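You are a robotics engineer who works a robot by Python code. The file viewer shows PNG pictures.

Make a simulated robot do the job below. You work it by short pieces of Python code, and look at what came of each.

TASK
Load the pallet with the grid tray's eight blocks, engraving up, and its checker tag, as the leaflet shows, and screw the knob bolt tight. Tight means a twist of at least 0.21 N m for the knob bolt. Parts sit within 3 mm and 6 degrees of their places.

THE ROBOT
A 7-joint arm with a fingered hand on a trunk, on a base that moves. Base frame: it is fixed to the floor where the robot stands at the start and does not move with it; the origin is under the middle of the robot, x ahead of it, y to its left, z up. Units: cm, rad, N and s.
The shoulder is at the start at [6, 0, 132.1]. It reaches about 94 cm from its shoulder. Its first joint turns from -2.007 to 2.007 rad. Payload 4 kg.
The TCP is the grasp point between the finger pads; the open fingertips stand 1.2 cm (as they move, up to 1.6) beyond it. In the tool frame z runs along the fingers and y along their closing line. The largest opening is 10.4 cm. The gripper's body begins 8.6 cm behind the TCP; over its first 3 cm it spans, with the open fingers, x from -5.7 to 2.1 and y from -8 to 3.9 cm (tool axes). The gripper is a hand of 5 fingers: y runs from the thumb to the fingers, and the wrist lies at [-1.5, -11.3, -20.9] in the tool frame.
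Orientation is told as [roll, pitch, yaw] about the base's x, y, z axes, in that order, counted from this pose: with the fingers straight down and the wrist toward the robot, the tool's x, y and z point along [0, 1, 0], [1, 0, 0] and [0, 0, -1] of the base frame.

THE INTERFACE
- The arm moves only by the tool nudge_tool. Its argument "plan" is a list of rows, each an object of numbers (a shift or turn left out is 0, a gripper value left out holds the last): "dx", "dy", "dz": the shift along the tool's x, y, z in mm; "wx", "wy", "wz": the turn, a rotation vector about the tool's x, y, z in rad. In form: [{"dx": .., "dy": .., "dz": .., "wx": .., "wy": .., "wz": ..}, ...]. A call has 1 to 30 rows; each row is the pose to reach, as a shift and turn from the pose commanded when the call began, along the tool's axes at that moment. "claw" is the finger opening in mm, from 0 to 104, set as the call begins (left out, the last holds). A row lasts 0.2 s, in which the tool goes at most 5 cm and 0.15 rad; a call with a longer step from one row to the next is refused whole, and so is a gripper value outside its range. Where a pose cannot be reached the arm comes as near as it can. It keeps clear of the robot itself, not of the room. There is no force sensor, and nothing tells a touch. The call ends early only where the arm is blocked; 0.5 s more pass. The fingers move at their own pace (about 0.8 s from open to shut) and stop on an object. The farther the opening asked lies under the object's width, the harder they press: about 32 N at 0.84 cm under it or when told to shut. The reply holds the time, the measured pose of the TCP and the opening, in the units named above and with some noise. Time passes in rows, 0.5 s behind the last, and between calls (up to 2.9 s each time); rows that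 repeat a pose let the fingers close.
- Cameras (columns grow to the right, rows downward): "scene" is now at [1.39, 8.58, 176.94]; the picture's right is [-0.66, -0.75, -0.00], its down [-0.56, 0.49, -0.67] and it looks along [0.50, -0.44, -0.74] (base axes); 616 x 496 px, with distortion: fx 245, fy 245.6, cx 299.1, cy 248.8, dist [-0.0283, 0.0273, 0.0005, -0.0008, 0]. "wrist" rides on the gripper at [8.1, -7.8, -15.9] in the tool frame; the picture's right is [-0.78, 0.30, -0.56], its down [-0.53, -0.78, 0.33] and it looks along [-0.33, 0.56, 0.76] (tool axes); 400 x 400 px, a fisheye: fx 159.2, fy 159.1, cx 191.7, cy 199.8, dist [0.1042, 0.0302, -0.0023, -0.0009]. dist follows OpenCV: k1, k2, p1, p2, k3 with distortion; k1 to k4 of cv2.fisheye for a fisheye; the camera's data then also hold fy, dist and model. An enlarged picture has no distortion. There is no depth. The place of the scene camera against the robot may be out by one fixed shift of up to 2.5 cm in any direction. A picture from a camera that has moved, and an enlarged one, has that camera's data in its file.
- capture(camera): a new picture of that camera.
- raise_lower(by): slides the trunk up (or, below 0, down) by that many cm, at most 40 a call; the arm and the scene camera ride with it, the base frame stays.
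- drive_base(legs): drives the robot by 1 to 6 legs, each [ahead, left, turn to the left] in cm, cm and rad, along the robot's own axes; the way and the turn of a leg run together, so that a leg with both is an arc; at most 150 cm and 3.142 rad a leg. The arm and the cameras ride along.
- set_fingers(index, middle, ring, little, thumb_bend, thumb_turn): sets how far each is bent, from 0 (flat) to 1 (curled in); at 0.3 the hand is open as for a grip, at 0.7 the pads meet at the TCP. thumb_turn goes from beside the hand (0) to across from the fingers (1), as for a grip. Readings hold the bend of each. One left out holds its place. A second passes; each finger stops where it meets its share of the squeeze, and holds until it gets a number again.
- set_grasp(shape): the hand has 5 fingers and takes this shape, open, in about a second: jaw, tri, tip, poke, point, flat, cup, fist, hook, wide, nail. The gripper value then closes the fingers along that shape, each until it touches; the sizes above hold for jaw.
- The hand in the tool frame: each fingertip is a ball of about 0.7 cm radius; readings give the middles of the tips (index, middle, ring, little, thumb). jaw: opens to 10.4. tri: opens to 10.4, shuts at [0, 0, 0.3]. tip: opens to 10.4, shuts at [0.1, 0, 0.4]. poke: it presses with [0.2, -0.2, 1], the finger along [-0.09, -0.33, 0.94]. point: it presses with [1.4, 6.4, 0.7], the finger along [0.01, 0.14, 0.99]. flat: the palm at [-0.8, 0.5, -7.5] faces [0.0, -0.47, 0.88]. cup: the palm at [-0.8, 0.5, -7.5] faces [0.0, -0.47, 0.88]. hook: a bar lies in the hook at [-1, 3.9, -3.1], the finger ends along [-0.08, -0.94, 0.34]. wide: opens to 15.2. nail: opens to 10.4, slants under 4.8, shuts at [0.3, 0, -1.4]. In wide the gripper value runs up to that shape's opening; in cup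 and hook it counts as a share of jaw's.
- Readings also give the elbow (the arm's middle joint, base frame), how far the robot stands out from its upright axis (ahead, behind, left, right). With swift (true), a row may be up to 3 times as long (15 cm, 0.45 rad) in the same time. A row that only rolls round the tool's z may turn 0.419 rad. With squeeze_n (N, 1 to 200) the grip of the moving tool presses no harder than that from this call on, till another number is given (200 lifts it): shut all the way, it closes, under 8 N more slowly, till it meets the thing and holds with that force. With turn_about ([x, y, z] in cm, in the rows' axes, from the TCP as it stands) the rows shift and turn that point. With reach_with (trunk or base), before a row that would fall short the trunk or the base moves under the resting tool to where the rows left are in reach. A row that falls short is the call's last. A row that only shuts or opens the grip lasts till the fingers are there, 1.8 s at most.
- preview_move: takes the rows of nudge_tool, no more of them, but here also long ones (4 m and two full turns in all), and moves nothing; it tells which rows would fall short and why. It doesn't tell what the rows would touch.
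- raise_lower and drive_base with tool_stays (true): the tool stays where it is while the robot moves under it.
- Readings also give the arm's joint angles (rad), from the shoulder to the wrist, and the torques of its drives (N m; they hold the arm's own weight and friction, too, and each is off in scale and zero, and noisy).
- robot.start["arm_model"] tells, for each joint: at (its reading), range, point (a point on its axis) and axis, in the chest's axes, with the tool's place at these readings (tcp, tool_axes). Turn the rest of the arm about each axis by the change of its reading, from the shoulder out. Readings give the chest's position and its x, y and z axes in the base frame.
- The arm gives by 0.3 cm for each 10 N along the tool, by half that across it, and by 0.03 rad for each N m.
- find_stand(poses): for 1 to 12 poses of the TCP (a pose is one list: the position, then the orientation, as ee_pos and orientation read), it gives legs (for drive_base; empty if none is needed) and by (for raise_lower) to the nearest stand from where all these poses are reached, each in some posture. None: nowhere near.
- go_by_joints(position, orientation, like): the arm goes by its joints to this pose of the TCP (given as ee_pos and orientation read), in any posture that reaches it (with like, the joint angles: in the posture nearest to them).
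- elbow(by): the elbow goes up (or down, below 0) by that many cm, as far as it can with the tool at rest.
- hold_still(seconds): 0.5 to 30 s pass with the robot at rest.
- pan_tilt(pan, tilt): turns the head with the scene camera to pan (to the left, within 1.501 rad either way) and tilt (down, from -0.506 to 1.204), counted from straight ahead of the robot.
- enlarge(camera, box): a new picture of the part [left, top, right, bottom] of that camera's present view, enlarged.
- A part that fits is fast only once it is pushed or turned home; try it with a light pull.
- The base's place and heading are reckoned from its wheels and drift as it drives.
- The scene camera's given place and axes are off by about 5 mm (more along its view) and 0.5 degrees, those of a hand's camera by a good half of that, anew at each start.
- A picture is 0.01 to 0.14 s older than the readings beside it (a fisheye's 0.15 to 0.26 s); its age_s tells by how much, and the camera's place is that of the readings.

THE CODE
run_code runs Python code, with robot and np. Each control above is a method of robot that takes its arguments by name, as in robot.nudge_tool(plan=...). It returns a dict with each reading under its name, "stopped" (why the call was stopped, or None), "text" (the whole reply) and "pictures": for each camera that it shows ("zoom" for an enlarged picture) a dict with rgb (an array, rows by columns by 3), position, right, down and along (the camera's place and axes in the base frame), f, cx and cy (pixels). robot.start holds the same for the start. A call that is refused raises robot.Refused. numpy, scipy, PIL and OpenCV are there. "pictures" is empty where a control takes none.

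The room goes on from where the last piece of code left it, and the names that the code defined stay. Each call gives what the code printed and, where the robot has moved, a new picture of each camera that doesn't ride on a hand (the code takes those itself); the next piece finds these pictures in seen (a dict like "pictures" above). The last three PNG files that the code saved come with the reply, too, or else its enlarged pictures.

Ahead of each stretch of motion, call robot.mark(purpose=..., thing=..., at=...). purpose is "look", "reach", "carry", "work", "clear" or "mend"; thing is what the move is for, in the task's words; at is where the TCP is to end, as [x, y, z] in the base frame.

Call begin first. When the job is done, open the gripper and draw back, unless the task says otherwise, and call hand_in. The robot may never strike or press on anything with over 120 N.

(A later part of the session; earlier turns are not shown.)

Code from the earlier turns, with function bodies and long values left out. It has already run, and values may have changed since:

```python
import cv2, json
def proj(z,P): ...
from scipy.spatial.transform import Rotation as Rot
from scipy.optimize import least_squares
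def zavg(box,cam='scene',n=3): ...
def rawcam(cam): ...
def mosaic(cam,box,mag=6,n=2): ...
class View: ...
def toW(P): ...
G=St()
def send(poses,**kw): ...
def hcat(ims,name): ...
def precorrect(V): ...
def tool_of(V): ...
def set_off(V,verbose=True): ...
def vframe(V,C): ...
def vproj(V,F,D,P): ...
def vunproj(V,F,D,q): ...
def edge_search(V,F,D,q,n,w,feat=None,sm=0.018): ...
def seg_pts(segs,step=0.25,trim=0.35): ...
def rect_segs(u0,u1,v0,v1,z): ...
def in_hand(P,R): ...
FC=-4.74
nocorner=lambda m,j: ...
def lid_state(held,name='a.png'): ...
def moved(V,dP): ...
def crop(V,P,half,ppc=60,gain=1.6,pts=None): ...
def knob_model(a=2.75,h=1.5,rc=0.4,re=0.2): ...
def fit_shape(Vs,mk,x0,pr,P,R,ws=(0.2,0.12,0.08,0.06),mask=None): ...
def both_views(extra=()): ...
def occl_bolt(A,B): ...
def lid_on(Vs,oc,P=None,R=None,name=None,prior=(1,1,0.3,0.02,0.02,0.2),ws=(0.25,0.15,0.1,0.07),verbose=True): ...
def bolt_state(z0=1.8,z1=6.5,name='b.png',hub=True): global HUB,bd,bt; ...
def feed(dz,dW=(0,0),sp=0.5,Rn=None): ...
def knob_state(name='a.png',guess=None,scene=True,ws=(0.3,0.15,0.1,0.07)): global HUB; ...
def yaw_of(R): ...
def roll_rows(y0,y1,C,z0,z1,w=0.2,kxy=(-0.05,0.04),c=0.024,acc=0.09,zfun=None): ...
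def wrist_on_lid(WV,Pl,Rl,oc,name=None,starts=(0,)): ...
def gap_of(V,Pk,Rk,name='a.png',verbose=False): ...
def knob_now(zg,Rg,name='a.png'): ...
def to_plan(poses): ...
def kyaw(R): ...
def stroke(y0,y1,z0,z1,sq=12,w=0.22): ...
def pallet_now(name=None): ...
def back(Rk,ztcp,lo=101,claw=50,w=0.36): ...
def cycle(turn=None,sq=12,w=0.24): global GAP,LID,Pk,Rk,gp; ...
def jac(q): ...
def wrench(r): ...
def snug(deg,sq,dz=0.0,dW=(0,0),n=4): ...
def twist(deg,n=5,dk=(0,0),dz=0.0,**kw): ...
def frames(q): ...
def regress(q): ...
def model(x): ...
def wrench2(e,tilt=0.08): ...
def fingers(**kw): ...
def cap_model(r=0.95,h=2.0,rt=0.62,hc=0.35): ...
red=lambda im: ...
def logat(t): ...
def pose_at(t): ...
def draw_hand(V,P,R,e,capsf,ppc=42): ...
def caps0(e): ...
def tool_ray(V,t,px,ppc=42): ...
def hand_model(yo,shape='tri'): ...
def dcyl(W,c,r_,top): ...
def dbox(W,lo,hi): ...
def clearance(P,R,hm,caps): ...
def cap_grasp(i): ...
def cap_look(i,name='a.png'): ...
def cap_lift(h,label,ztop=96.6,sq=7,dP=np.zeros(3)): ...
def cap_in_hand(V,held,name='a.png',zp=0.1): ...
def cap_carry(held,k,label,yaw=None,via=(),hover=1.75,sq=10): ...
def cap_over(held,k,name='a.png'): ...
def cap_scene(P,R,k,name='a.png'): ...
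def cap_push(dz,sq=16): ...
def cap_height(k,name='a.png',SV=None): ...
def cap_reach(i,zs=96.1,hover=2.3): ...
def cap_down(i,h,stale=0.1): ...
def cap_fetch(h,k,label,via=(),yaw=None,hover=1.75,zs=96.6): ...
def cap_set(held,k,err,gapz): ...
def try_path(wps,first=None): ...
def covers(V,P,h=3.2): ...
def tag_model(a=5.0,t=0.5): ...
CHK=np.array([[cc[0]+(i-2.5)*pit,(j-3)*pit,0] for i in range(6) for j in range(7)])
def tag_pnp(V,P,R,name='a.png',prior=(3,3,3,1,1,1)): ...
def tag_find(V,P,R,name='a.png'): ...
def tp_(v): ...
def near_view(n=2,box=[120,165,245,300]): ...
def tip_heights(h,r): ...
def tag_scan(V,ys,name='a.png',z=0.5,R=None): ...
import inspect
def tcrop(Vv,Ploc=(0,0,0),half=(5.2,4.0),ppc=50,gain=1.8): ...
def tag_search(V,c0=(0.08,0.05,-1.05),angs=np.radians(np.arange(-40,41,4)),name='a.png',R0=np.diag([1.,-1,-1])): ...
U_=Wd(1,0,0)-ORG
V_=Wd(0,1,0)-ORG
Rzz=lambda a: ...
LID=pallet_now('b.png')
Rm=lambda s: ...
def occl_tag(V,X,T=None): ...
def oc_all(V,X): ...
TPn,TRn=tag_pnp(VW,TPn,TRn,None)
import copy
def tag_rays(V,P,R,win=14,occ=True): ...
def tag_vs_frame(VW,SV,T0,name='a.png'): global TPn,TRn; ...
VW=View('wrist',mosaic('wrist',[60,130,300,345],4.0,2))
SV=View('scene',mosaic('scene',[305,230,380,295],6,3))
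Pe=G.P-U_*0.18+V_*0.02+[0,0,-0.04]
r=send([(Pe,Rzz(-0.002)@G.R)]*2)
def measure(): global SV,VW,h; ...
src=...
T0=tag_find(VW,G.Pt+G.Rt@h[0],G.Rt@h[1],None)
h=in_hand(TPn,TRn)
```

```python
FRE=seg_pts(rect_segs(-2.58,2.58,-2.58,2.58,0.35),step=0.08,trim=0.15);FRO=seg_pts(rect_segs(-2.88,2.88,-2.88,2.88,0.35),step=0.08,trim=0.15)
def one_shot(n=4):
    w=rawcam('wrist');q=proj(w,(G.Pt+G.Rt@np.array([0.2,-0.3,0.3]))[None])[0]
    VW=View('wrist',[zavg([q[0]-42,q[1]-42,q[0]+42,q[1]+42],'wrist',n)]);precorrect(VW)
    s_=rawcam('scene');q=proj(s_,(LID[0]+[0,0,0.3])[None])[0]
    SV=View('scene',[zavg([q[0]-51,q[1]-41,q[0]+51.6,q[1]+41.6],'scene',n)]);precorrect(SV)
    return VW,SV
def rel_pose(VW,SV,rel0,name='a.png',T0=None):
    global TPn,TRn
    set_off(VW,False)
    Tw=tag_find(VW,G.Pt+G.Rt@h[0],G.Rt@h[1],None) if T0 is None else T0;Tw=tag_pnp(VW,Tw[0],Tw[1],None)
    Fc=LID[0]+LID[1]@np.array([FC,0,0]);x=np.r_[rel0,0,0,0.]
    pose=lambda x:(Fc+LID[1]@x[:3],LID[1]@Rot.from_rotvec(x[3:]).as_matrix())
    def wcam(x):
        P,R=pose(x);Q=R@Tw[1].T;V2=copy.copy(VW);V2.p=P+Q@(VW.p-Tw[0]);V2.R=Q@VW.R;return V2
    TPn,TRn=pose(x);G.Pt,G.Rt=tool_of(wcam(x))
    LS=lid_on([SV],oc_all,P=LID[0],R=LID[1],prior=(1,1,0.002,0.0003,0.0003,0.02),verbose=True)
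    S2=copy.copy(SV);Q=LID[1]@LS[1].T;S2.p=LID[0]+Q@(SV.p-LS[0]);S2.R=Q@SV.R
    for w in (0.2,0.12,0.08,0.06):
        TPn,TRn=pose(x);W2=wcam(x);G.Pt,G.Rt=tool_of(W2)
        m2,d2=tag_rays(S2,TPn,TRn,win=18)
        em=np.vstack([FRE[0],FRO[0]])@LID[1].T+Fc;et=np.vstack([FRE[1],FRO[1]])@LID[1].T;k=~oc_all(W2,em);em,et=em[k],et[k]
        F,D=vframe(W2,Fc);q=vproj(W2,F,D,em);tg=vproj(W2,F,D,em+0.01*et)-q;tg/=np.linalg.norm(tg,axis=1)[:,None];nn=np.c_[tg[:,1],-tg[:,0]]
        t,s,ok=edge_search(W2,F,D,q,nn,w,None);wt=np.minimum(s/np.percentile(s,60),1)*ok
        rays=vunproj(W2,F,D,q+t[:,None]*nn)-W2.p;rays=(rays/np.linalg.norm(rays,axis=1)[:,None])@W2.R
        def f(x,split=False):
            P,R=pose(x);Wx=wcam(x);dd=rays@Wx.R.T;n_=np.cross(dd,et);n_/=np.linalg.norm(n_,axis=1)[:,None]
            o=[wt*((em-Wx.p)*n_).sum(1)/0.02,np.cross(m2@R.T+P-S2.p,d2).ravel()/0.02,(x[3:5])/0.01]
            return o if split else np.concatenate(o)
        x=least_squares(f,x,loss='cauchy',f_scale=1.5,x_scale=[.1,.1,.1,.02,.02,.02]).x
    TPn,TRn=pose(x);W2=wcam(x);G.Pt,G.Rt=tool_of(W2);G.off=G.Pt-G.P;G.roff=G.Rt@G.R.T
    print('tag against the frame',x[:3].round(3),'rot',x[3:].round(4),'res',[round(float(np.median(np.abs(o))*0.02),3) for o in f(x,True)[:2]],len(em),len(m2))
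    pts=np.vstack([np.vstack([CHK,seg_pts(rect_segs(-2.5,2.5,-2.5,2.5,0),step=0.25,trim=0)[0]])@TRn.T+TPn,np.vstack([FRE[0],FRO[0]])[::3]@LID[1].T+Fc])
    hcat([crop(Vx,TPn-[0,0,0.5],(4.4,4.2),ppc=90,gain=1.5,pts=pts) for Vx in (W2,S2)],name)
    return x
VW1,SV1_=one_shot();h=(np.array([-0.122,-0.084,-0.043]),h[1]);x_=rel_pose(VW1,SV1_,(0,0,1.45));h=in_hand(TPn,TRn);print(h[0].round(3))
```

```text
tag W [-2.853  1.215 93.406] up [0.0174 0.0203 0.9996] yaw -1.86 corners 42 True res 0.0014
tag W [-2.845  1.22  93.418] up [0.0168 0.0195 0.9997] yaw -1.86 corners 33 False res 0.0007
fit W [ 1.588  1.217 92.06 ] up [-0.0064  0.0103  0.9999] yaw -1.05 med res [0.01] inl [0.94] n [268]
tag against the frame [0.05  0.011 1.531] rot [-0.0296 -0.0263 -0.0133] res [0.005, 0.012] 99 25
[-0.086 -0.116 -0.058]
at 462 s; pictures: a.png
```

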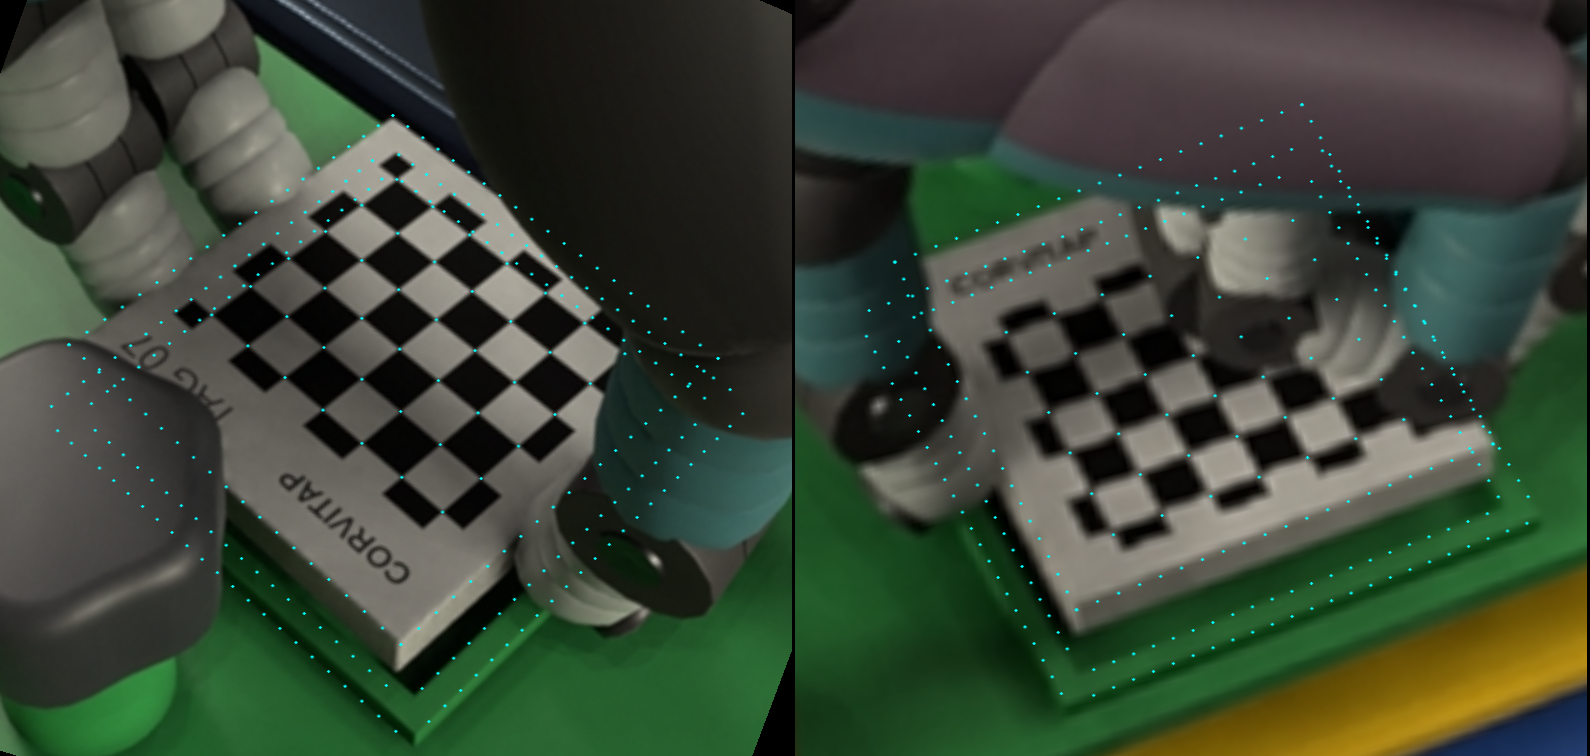

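```python
FRO_=FRO;FRO=(FRO[0][:0],FRO[1][:0])
x_=rel_pose(VW1,SV1_,(0.17,-0.03,1.33));h=in_hand(TPn,TRn);print(h[0].round(3),Rot.from_matrix(h[1]@np.diag([1.,-1,-1])).as_rotvec().round(3))
```

```text
tag W [-2.853  1.215 93.406] up [0.0174 0.0201 0.9996] yaw -1.86 corners 42 True res 0.0014
tag W [-2.845  1.22  93.418] up [0.0169 0.0194 0.9997] yaw -1.86 corners 33 False res 0.0007
fit W [ 1.589  1.218 92.06 ] up [-0.0064  0.0103  0.9999] yaw -1.05 med res [0.01] inl [0.94] n [272]
tag against the frame [-0.676  0.335  2.659] rot [-0.0213 -0.0042 -0.0155] res [0.006, 0.011] 72 24
[-0.086 -0.116 -0.058] [-0.007  0.027  0.004]
at 462 s; pictures: a.png
```

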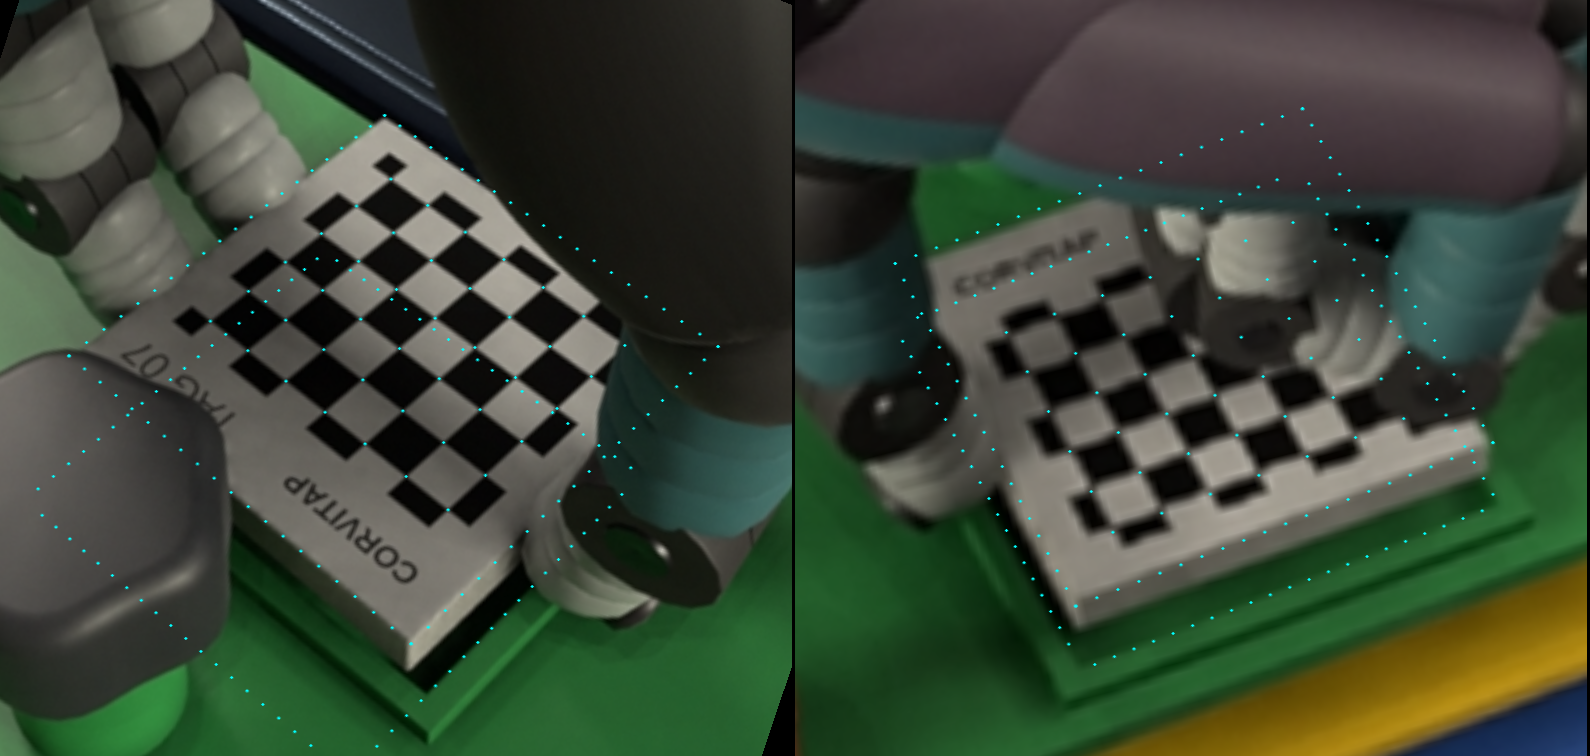

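```python
k=((FRE[0][:,0]>2.57)&(FRE[0][:,1]>0.9))|((FRE[0][:,1]>2.57)&(FRE[0][:,0]>1.2));FRE_=FRE;FRE=(FRE[0][k],FRE[1][k])
src=inspect.getsource(rel_pose).replace("k=~oc_all(W2,em);em,et=em[k],et[k]","pass").replace("for w in (0.2,0.12,0.08,0.06)","for w in (0.1,0.08,0.06)").replace("np.vstack([FRE[0],FRO[0]])[::3]","FRE_[0][::3]")
exec(src);RP_SRC=src
h=(np.array([-0.1,-0.1,-0.05]),h[1])
x_=rel_pose(VW1,SV1_,(0.17,-0.03,1.33));h=in_hand(TPn,TRn);print(h[0].round(3),Rot.from_matrix(h[1]@np.diag([1.,-1,-1])).as_rotvec().round(3))
```

```text
tag W [-2.845  1.22  93.417] up [0.0168 0.0195 0.9997] yaw -1.86 corners 33 False res 0.0007
tag W [-2.845  1.22  93.418] up [0.0169 0.0195 0.9997] yaw -1.86 corners 33 False res 0.0008
fit W [ 1.589  1.218 92.06 ] up [-0.0064  0.0103  0.9999] yaw -1.05 med res [0.01] inl [0.94] n [272]
tag against the frame [ 0.171 -0.04   1.356] rot [-0.039  -0.0329 -0.0131] res [0.004, 0.011] 35 23
[-0.086 -0.116 -0.058] [-0.007  0.027  0.004]
at 462 s; pictures: a.png
```

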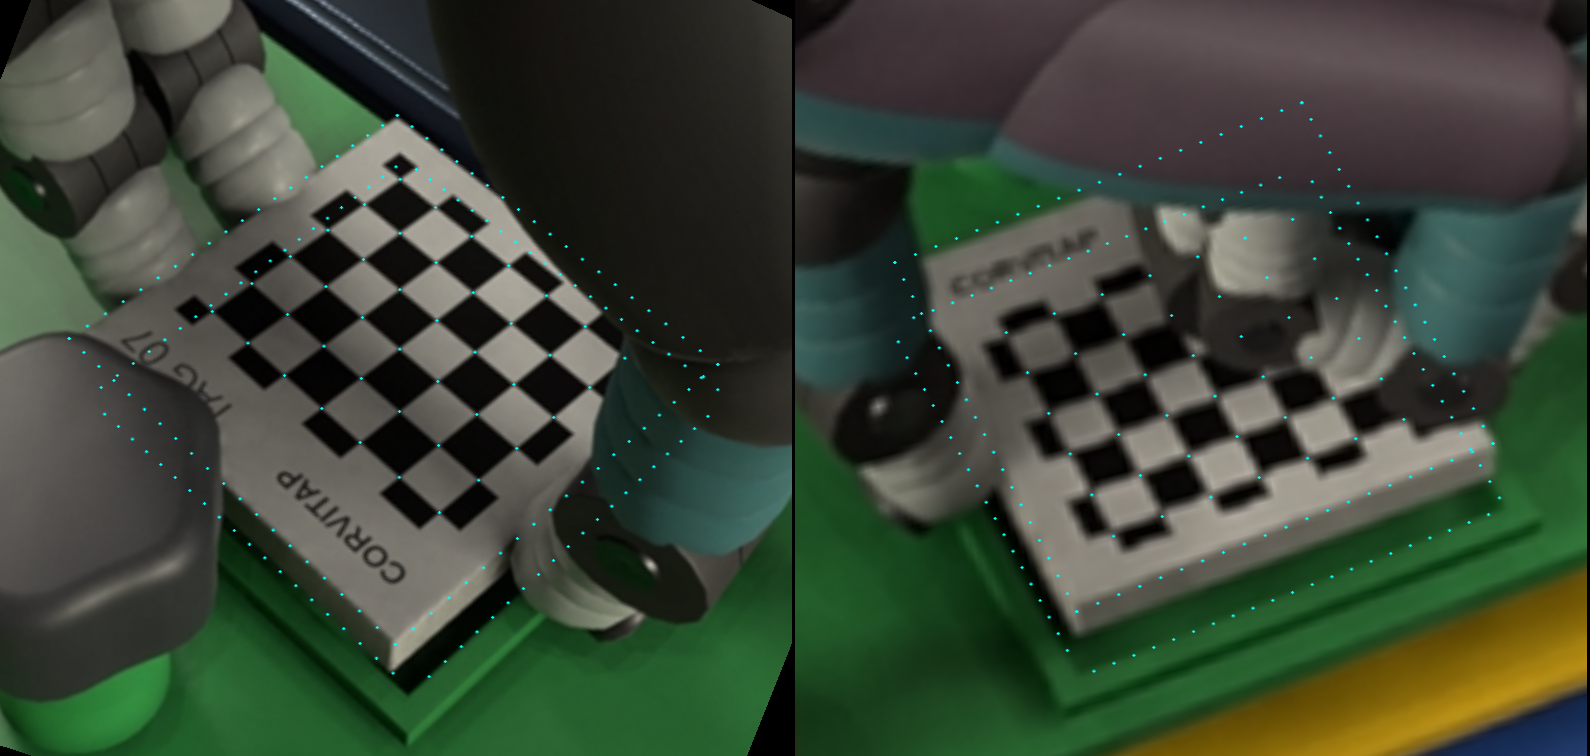

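```python
Pe=G.P-U_*0.15+V_*0.02+[0,0,0.10]
r=send([(Pe,Rzz(0.012)@G.R)]*3);wrench2(r)
src=RP_SRC.replace("(x[3:5])/0.01]","(x[3:5]-TILT0)/0.001]").replace("Fc=LID[0]+LID[1]@np.array([FC,0,0]);","Fc=LID[0]+LID[1]@np.array([FC,0,0]);up_=toW(ORG+Tw[1][:,2])-[0.0007,0.0105,0];TILT0=np.array([-up_[1],up_[0]]);").replace("x=np.r_[rel0,0,0,0.]","x=np.r_[rel0,TILT0,0.]").replace("least_squares(f,x,loss='cauchy',f_scale=1.5,","least_squares(f,x,loss='soft_l1',f_scale=1.5,")
exec(src);RP_SRC2=src
VW1,SV1_=one_shot();x_=rel_pose(VW1,SV1_,(0.05,-0.03,1.42));h=in_hand(TPn,TRn);print(h[0].round(3),Rot.from_matrix(h[1]@np.diag([1.,-1,-1])).as_rotvec().round(3))
```

```text
t 463.1 W [-2.98  1.25 93.35] read-cmd(W) [-0.04  0.26  0.09] rot [-0.003 -0.002  0.001] w 4.52 stopped None
  tips [[0.92, 2.88, 0.41], [-0.89, 2.88, 0.29], [-0.12, -3.1, 0.34]] q [-0.913, 1.529, -1.281, 1.744, 0.965, 0.89, 1.049] chest z 122.94
463.1 w 4.52 F [ 0.3  0.4 -0.2] M [ 0.02 -0.01  0.03] about the bolt 0.00 +- 0.07
tag W [-2.939  1.222 93.462] up [0.021  0.0225 0.9995] yaw -1.70 corners 42 True res 0.0014
tag W [-2.938  1.223 93.464] up [0.0209 0.0224 0.9995] yaw -1.70 corners 42 True res 0.0013
fit W [ 1.581  1.222 92.06 ] up [-0.0065  0.0103  0.9999] yaw -0.91 med res [0.011] inl [0.9] n [270]
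tag against the frame [-0.108  0.084  1.392] rot [-0.0127  0.0198 -0.0402] res [0.004, 0.022] 35 24
[-0.072 -0.102 -0.059] [-0.009  0.023  0.009]
at 463 s; pictures: scene, a.png
```

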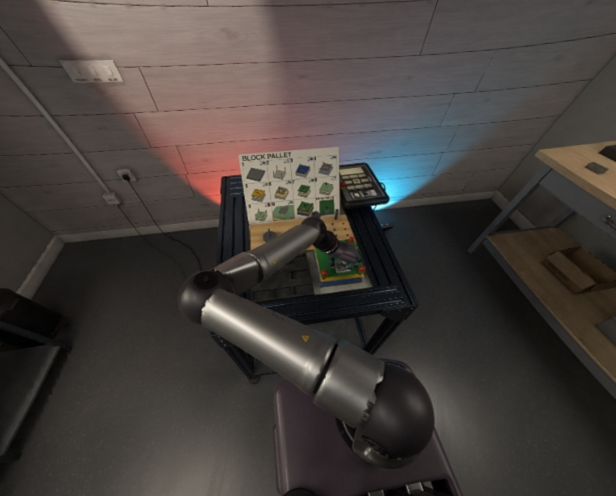

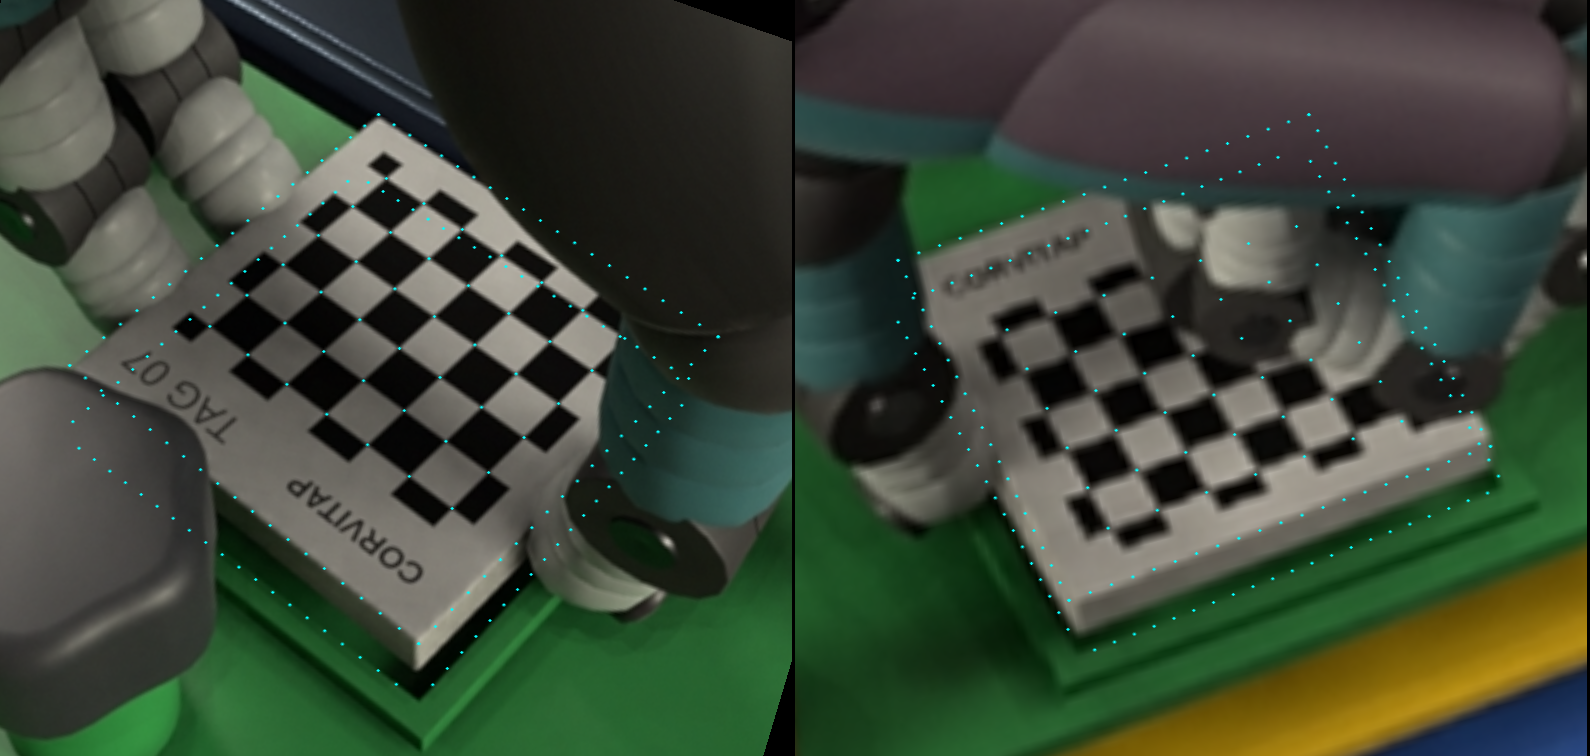

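```python
def topview(V,Pc,R,z,ppc=110,half=3.4,gain=1.6,sq=(2.5,)):
    a=half-(np.arange(int(2*half*ppc))+0.5)/ppc;X,Y=np.meshgrid(a,a,indexing='ij');im,_=V.sample(Pc+np.stack([X,Y,0*X+z],-1)@R.T)
    im=np.clip(im*gain,0,255).astype(np.uint8).copy()
    pts=np.vstack([seg_pts(rect_segs(-s,s,-s,s,0),step=0.15,trim=0)[0] for s in sq]+([CHK] if sq==(2.5,) else []))
    for p in pts: cv2.circle(im,(int(((half-p[1])*ppc-0.5)*16),int(((half-p[0])*ppc-0.5)*16)),22,(255,0,0),-1,cv2.LINE_AA,4)
    return im
Fc=LID[0]+LID[1]@np.array([FC,0,0])
LS=lid_on([SV1_],oc_all,P=LID[0],R=LID[1],prior=(1,1,0.002,0.0003,0.0003,0.02));Fs=LS[0]+LS[1]@np.array([FC,0,0])
hcat([topview(SV1_,Fs,LS[1],1.39),topview(SV1_,Fs,LS[1],0.35,sq=(2.58,2.88),gain=2.5)],'a.png')
VWm=View('wrist',mosaic('wrist',[60,130,300,345],2.0,3));precorrect(VWm);print(len(VWm.T))
for z in VWm.T+VW1.T: print(z['position'],z['right'],z['down'],z['along'],z['f'],z['cx'],z['cy'])
```

```text
fit W [ 1.58   1.225 92.06 ] up [-0.0064  0.0103  0.9999] yaw -0.95 med res [0.01] inl [0.92] n [269]
4
[ 64.36 -25.19 108.83] [-0.8005 -0.0799  0.594 ] [-0.3266  0.8893 -0.3204] [-0.5025 -0.4505 -0.7379] 236.4 275.1 127.8
[ 64.36 -25.19 108.83] [-0.8005 -0.0799  0.594 ] [-0.3266  0.8893 -0.3204] [-0.5025 -0.4505 -0.7379] 244.9 179.7 130.1
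[ 64.36 -25.19 108.83] [-0.8005 -0.0799  0.594 ] [-0.3266  0.8893 -0.3204] [-0.5025 -0.4505 -0.7379] 225.9 275.7 94.8
[ 64.36 -25.19 108.83] [-0.8005 -0.0799  0.594 ] [-0.3266  0.8893 -0.3204] [-0.5025 -0.4505 -0.7379] 234.1 179.6 98.3
[ 64.36 -25.19 108.83] [-0.8005 -0.0799  0.594 ] [-0.3266  0.8893 -0.3204] [-0.5025 -0.4505 -0.7379] 708.9 228.3 47.6
at 463 s; pictures: a.png
```

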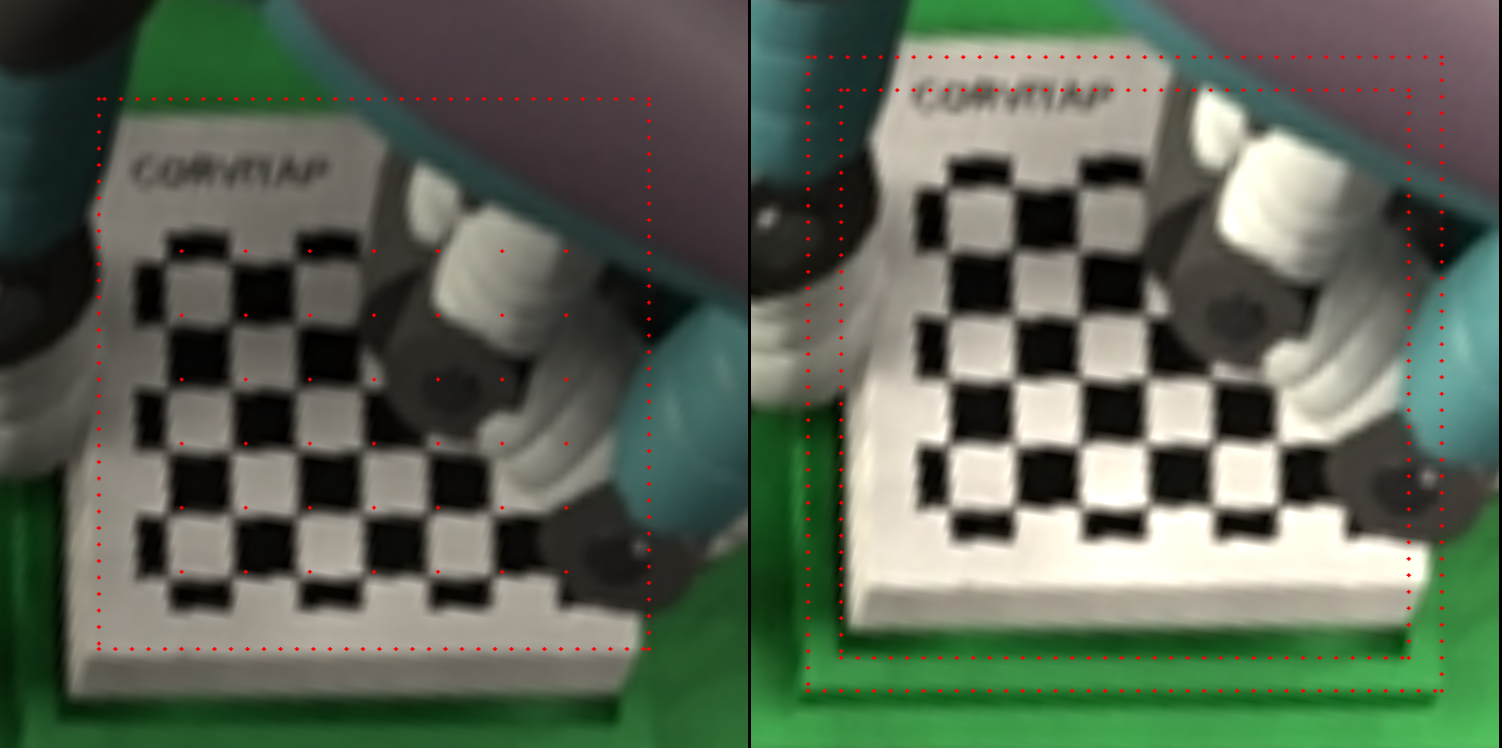

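```python
Pe=G.P+U_*0.09-V_*0.10+[0,0,0.02]
r=send([(Pe,G.R)]*2);wrench2(r)
VW1,SV1_=one_shot();x_=rel_pose(VW1,SV1_,(0.0,0.0,1.42),name='b.png');h=in_hand(TPn,TRn)
LS=lid_on([SV1_],oc_all,P=LID[0],R=LID[1],prior=(1,1,0.002,0.0003,0.0003,0.02));Fs=LS[0]+LS[1]@np.array([FC,0,0])
hcat([topview(SV1_,Fs,LS[1],x_[2]),topview(SV1_,Fs,LS[1],0.35,sq=(2.58,2.88),gain=2.5)],'a.png')
```

```text
t 463.7 W [-2.84  1.01 93.51] read-cmd(W) [0.02 0.12 0.23] rot [-0.003 -0.002  0.001] w 4.52 stopped None
  tips [[0.92, 2.88, 0.41], [-0.89, 2.88, 0.29], [-0.12, -3.1, 0.34]] q [-0.909, 1.529, -1.281, 1.742, 0.963, 0.888, 1.047] chest z 122.94
463.7 w 4.52 F [0.1 0.6 1. ] M [ 0.03 -0.    0.03] about the bolt 0.01 +- 0.07
tag W [-3.092  1.284 93.545] up [0.0234 0.0199 0.9995] yaw -0.47 corners 42 True res 0.0016
tag W [-3.092  1.283 93.544] up [0.0234 0.0202 0.9995] yaw -0.47 corners 42 True res 0.0016
fit W [ 1.584  1.204 92.06 ] up [-0.0064  0.0103  0.9999] yaw -1.02 med res [0.01] inl [0.92] n [277]
tag against the frame [-0.159  0.026  1.508] rot [-0.0094  0.0224  0.0129] res [0.003, 0.011] 35 27
fit W [ 1.584  1.203 92.06 ] up [-0.0064  0.0103  0.9999] yaw -1.02 med res [0.009] inl [0.93] n [271]
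at 464 s; pictures: scene, b.png, a.png
```

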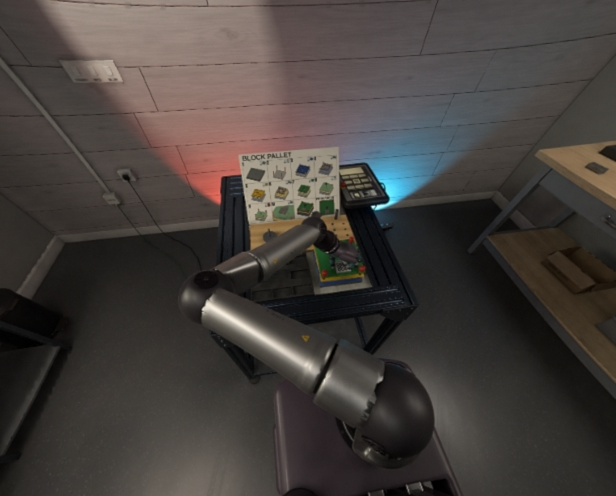

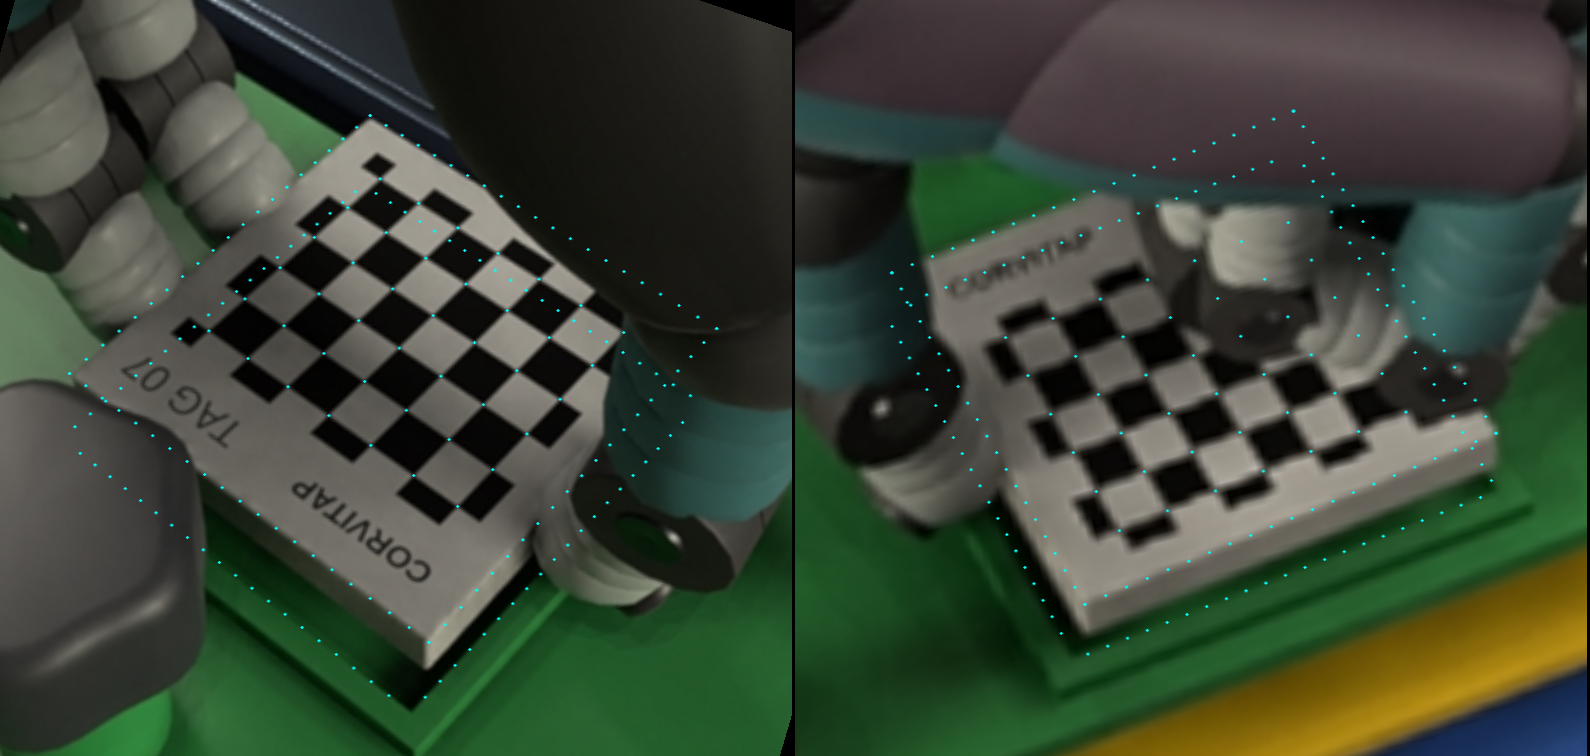

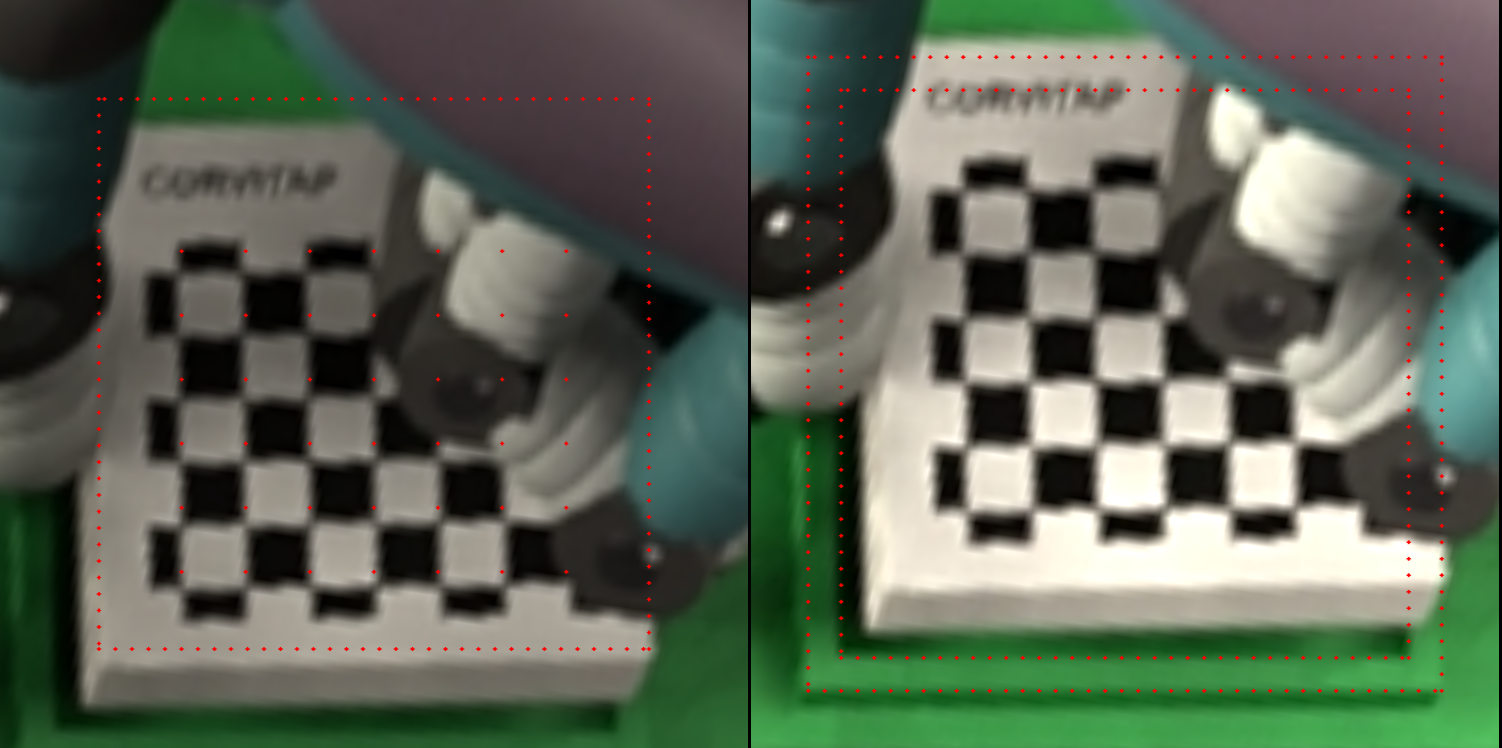

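```python
print(h[0].round(3),Rot.from_matrix(h[1]@np.diag([1.,-1,-1])).as_rotvec().round(3))
r=robot.hold_still(seconds=0.5);G.last=r;print(r['time'],r['width'],r['fingertips'],toW(np.array(r['ee_pos'])))
VW1,SV1_=one_shot();x_=rel_pose(VW1,SV1_,(-0.1,0.0,1.48),name='b.png');h=in_hand(TPn,TRn);print(h[0].round(3),Rot.from_matrix(h[1]@np.diag([1.,-1,-1])).as_rotvec().round(3))
LS=lid_on([SV1_],oc_all,P=LID[0],R=LID[1],prior=(1,1,0.002,0.0003,0.0003,0.02));Fs=LS[0]+LS[1]@np.array([FC,0,0])
hcat([topview(SV1_,Fs,LS[1],x_[2]),topview(SV1_,Fs,LS[1],0.35,sq=(2.58,2.88),gain=2.5)],'a.png')
```

```text
[-0.14  -0.103 -0.049] [-0.007  0.022 -0.012]
464.2 4.52 [[0.92, 2.88, 0.41], [-0.89, 2.88, 0.29], [-2.56, -0.41, -6.66], [-3.69, -0.44, -7.16], [-0.12, -3.1, 0.34]] [-2.82798681  1.00403715 93.52      ]
tag W [-3.086  1.282 93.565] up [0.0227 0.0199 0.9995] yaw -0.46 corners 42 True res 0.0014
tag W [-3.087  1.282 93.564] up [0.0224 0.02   0.9995] yaw -0.46 corners 42 True res 0.0014
fit W [ 1.591  1.213 92.06 ] up [-0.0064  0.0103  0.9999] yaw -1.01 med res [0.01] inl [0.92] n [272]
tag against the frame [-0.123 -0.034  1.51 ] rot [-0.0099  0.0212 -0.0029] res [0.004, 0.014] 35 27
[-0.141 -0.104 -0.052] [-0.007  0.023 -0.012]
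fit W [ 1.591  1.214 92.06 ] up [-0.0064  0.0103  0.9999] yaw -1.00 med res [0.01] inl [0.93] n [268]
at 464 s; pictures: scene, b.png, a.png
```

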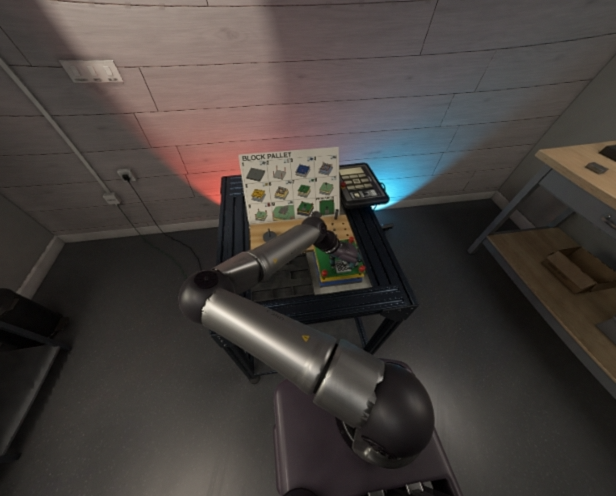

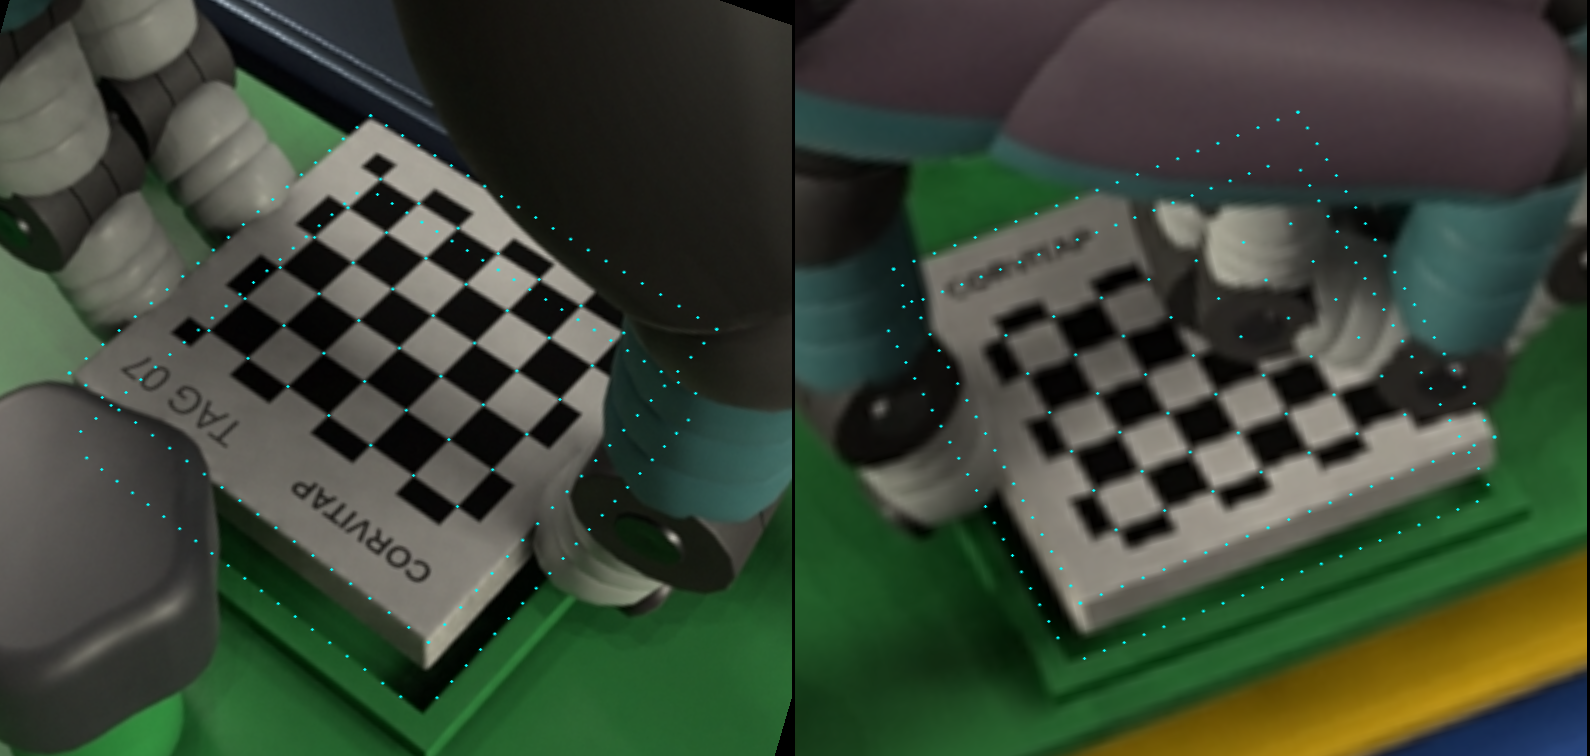

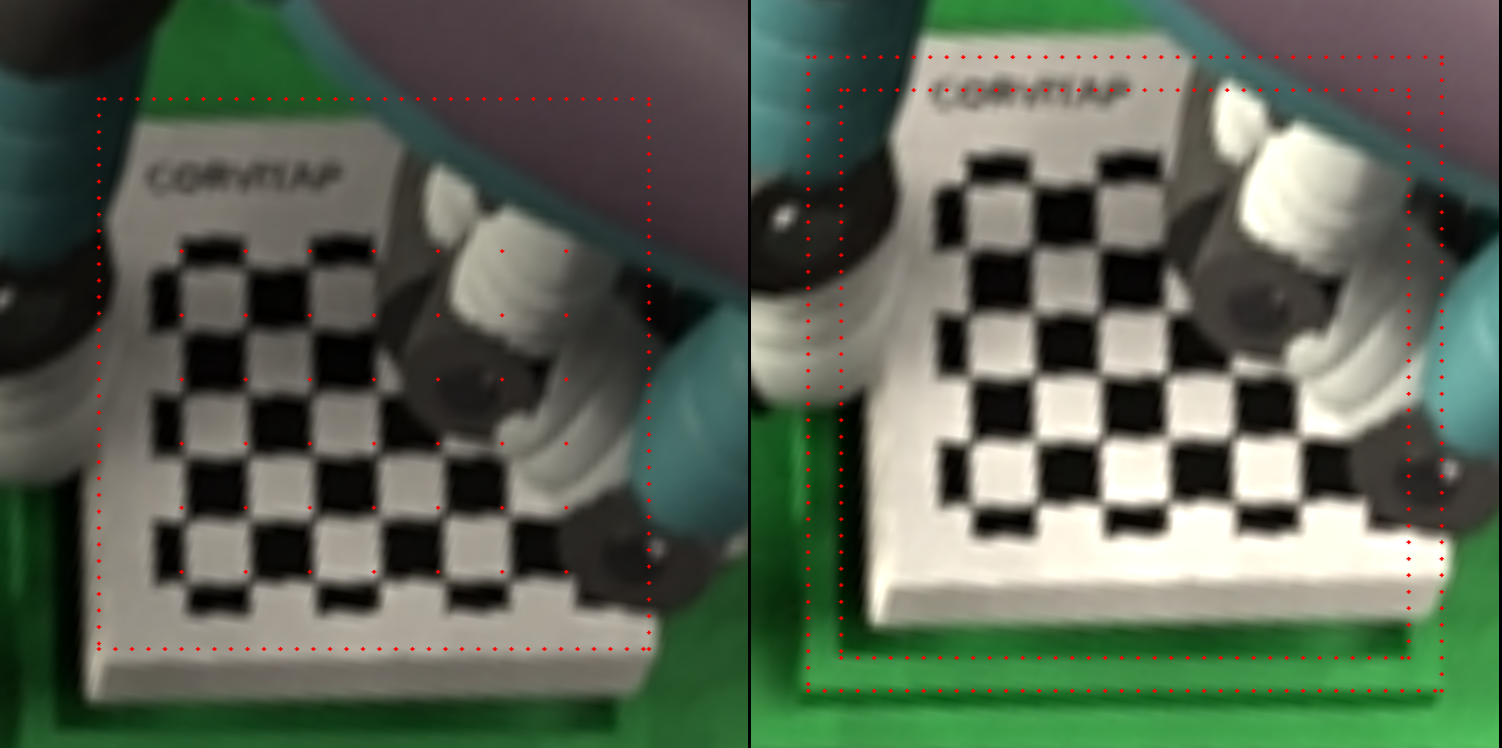

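```python
Pe=G.P+U_*0.11+V_*0.02+[0,0,-0.03]
r=send([(G.P+(Pe-G.P)*0.9,Rzz(-0.005)@G.R),(Pe,Rzz(-0.006)@G.R),(Pe+[0,0,-0.005],Rzz(-0.006)@G.R),(Pe+[0,0,-0.01],Rzz(-0.006)@G.R)]);wrench2(r)
VW1,SV1_=one_shot();x_=rel_pose(VW1,SV1_,(0.0,0.0,1.46),name='b.png');h=in_hand(TPn,TRn);print(h[0].round(3),Rot.from_matrix(h[1]@np.diag([1.,-1,-1])).as_rotvec().round(3))
LS=lid_on([SV1_],oc_all,P=LID[0],R=LID[1],prior=(1,1,0.002,0.0003,0.0003,0.02));Fs=LS[0]+LS[1]@np.array([FC,0,0])
hcat([topview(SV1_,Fs,LS[1],x_[2]),topview(SV1_,Fs,LS[1],0.35,sq=(2.58,2.88),gain=2.5)],'a.png')
```

```text
t 465.1 W [-2.73  1.15 93.53] read-cmd(W) [0.02 0.24 0.29] rot [-0.001 -0.004 -0.003] w 4.36 stopped None
  tips [[0.92, 2.88, 0.41], [-0.83, 2.91, 0.34], [-0.03, -3.11, 0.27]] q [-0.906, 1.531, -1.285, 1.733, 0.96, 0.899, 1.058] chest z 122.94
465.1 w 4.36 F [-0.1  0.4  0.9] M [ 0.01  0.02 -0.08] about the bolt -0.10 +- 0.07
tag W [-2.922  1.303 93.644] up [0.0246 0.0216 0.9995] yaw -0.89 corners 42 True res 0.0013
tag W [-2.922  1.303 93.645] up [0.0248 0.0215 0.9995] yaw -0.90 corners 42 True res 0.0014
fit W [ 1.579  1.211 92.06 ] up [-0.0064  0.0103  0.9999] yaw -0.99 med res [0.01] inl [0.92] n [276]
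tag against the frame [-0.01   0.014  1.598] rot [-0.0112  0.0239 -0.0132] res [0.003, 0.009] 35 27
[-0.136 -0.11  -0.061] [-0.007  0.022 -0.012]
fit W [ 1.579  1.211 92.06 ] up [-0.0065  0.0103  0.9999] yaw -1.00 med res [0.01] inl [0.92] n [278]
at 465 s; pictures: scene, b.png, a.png
```

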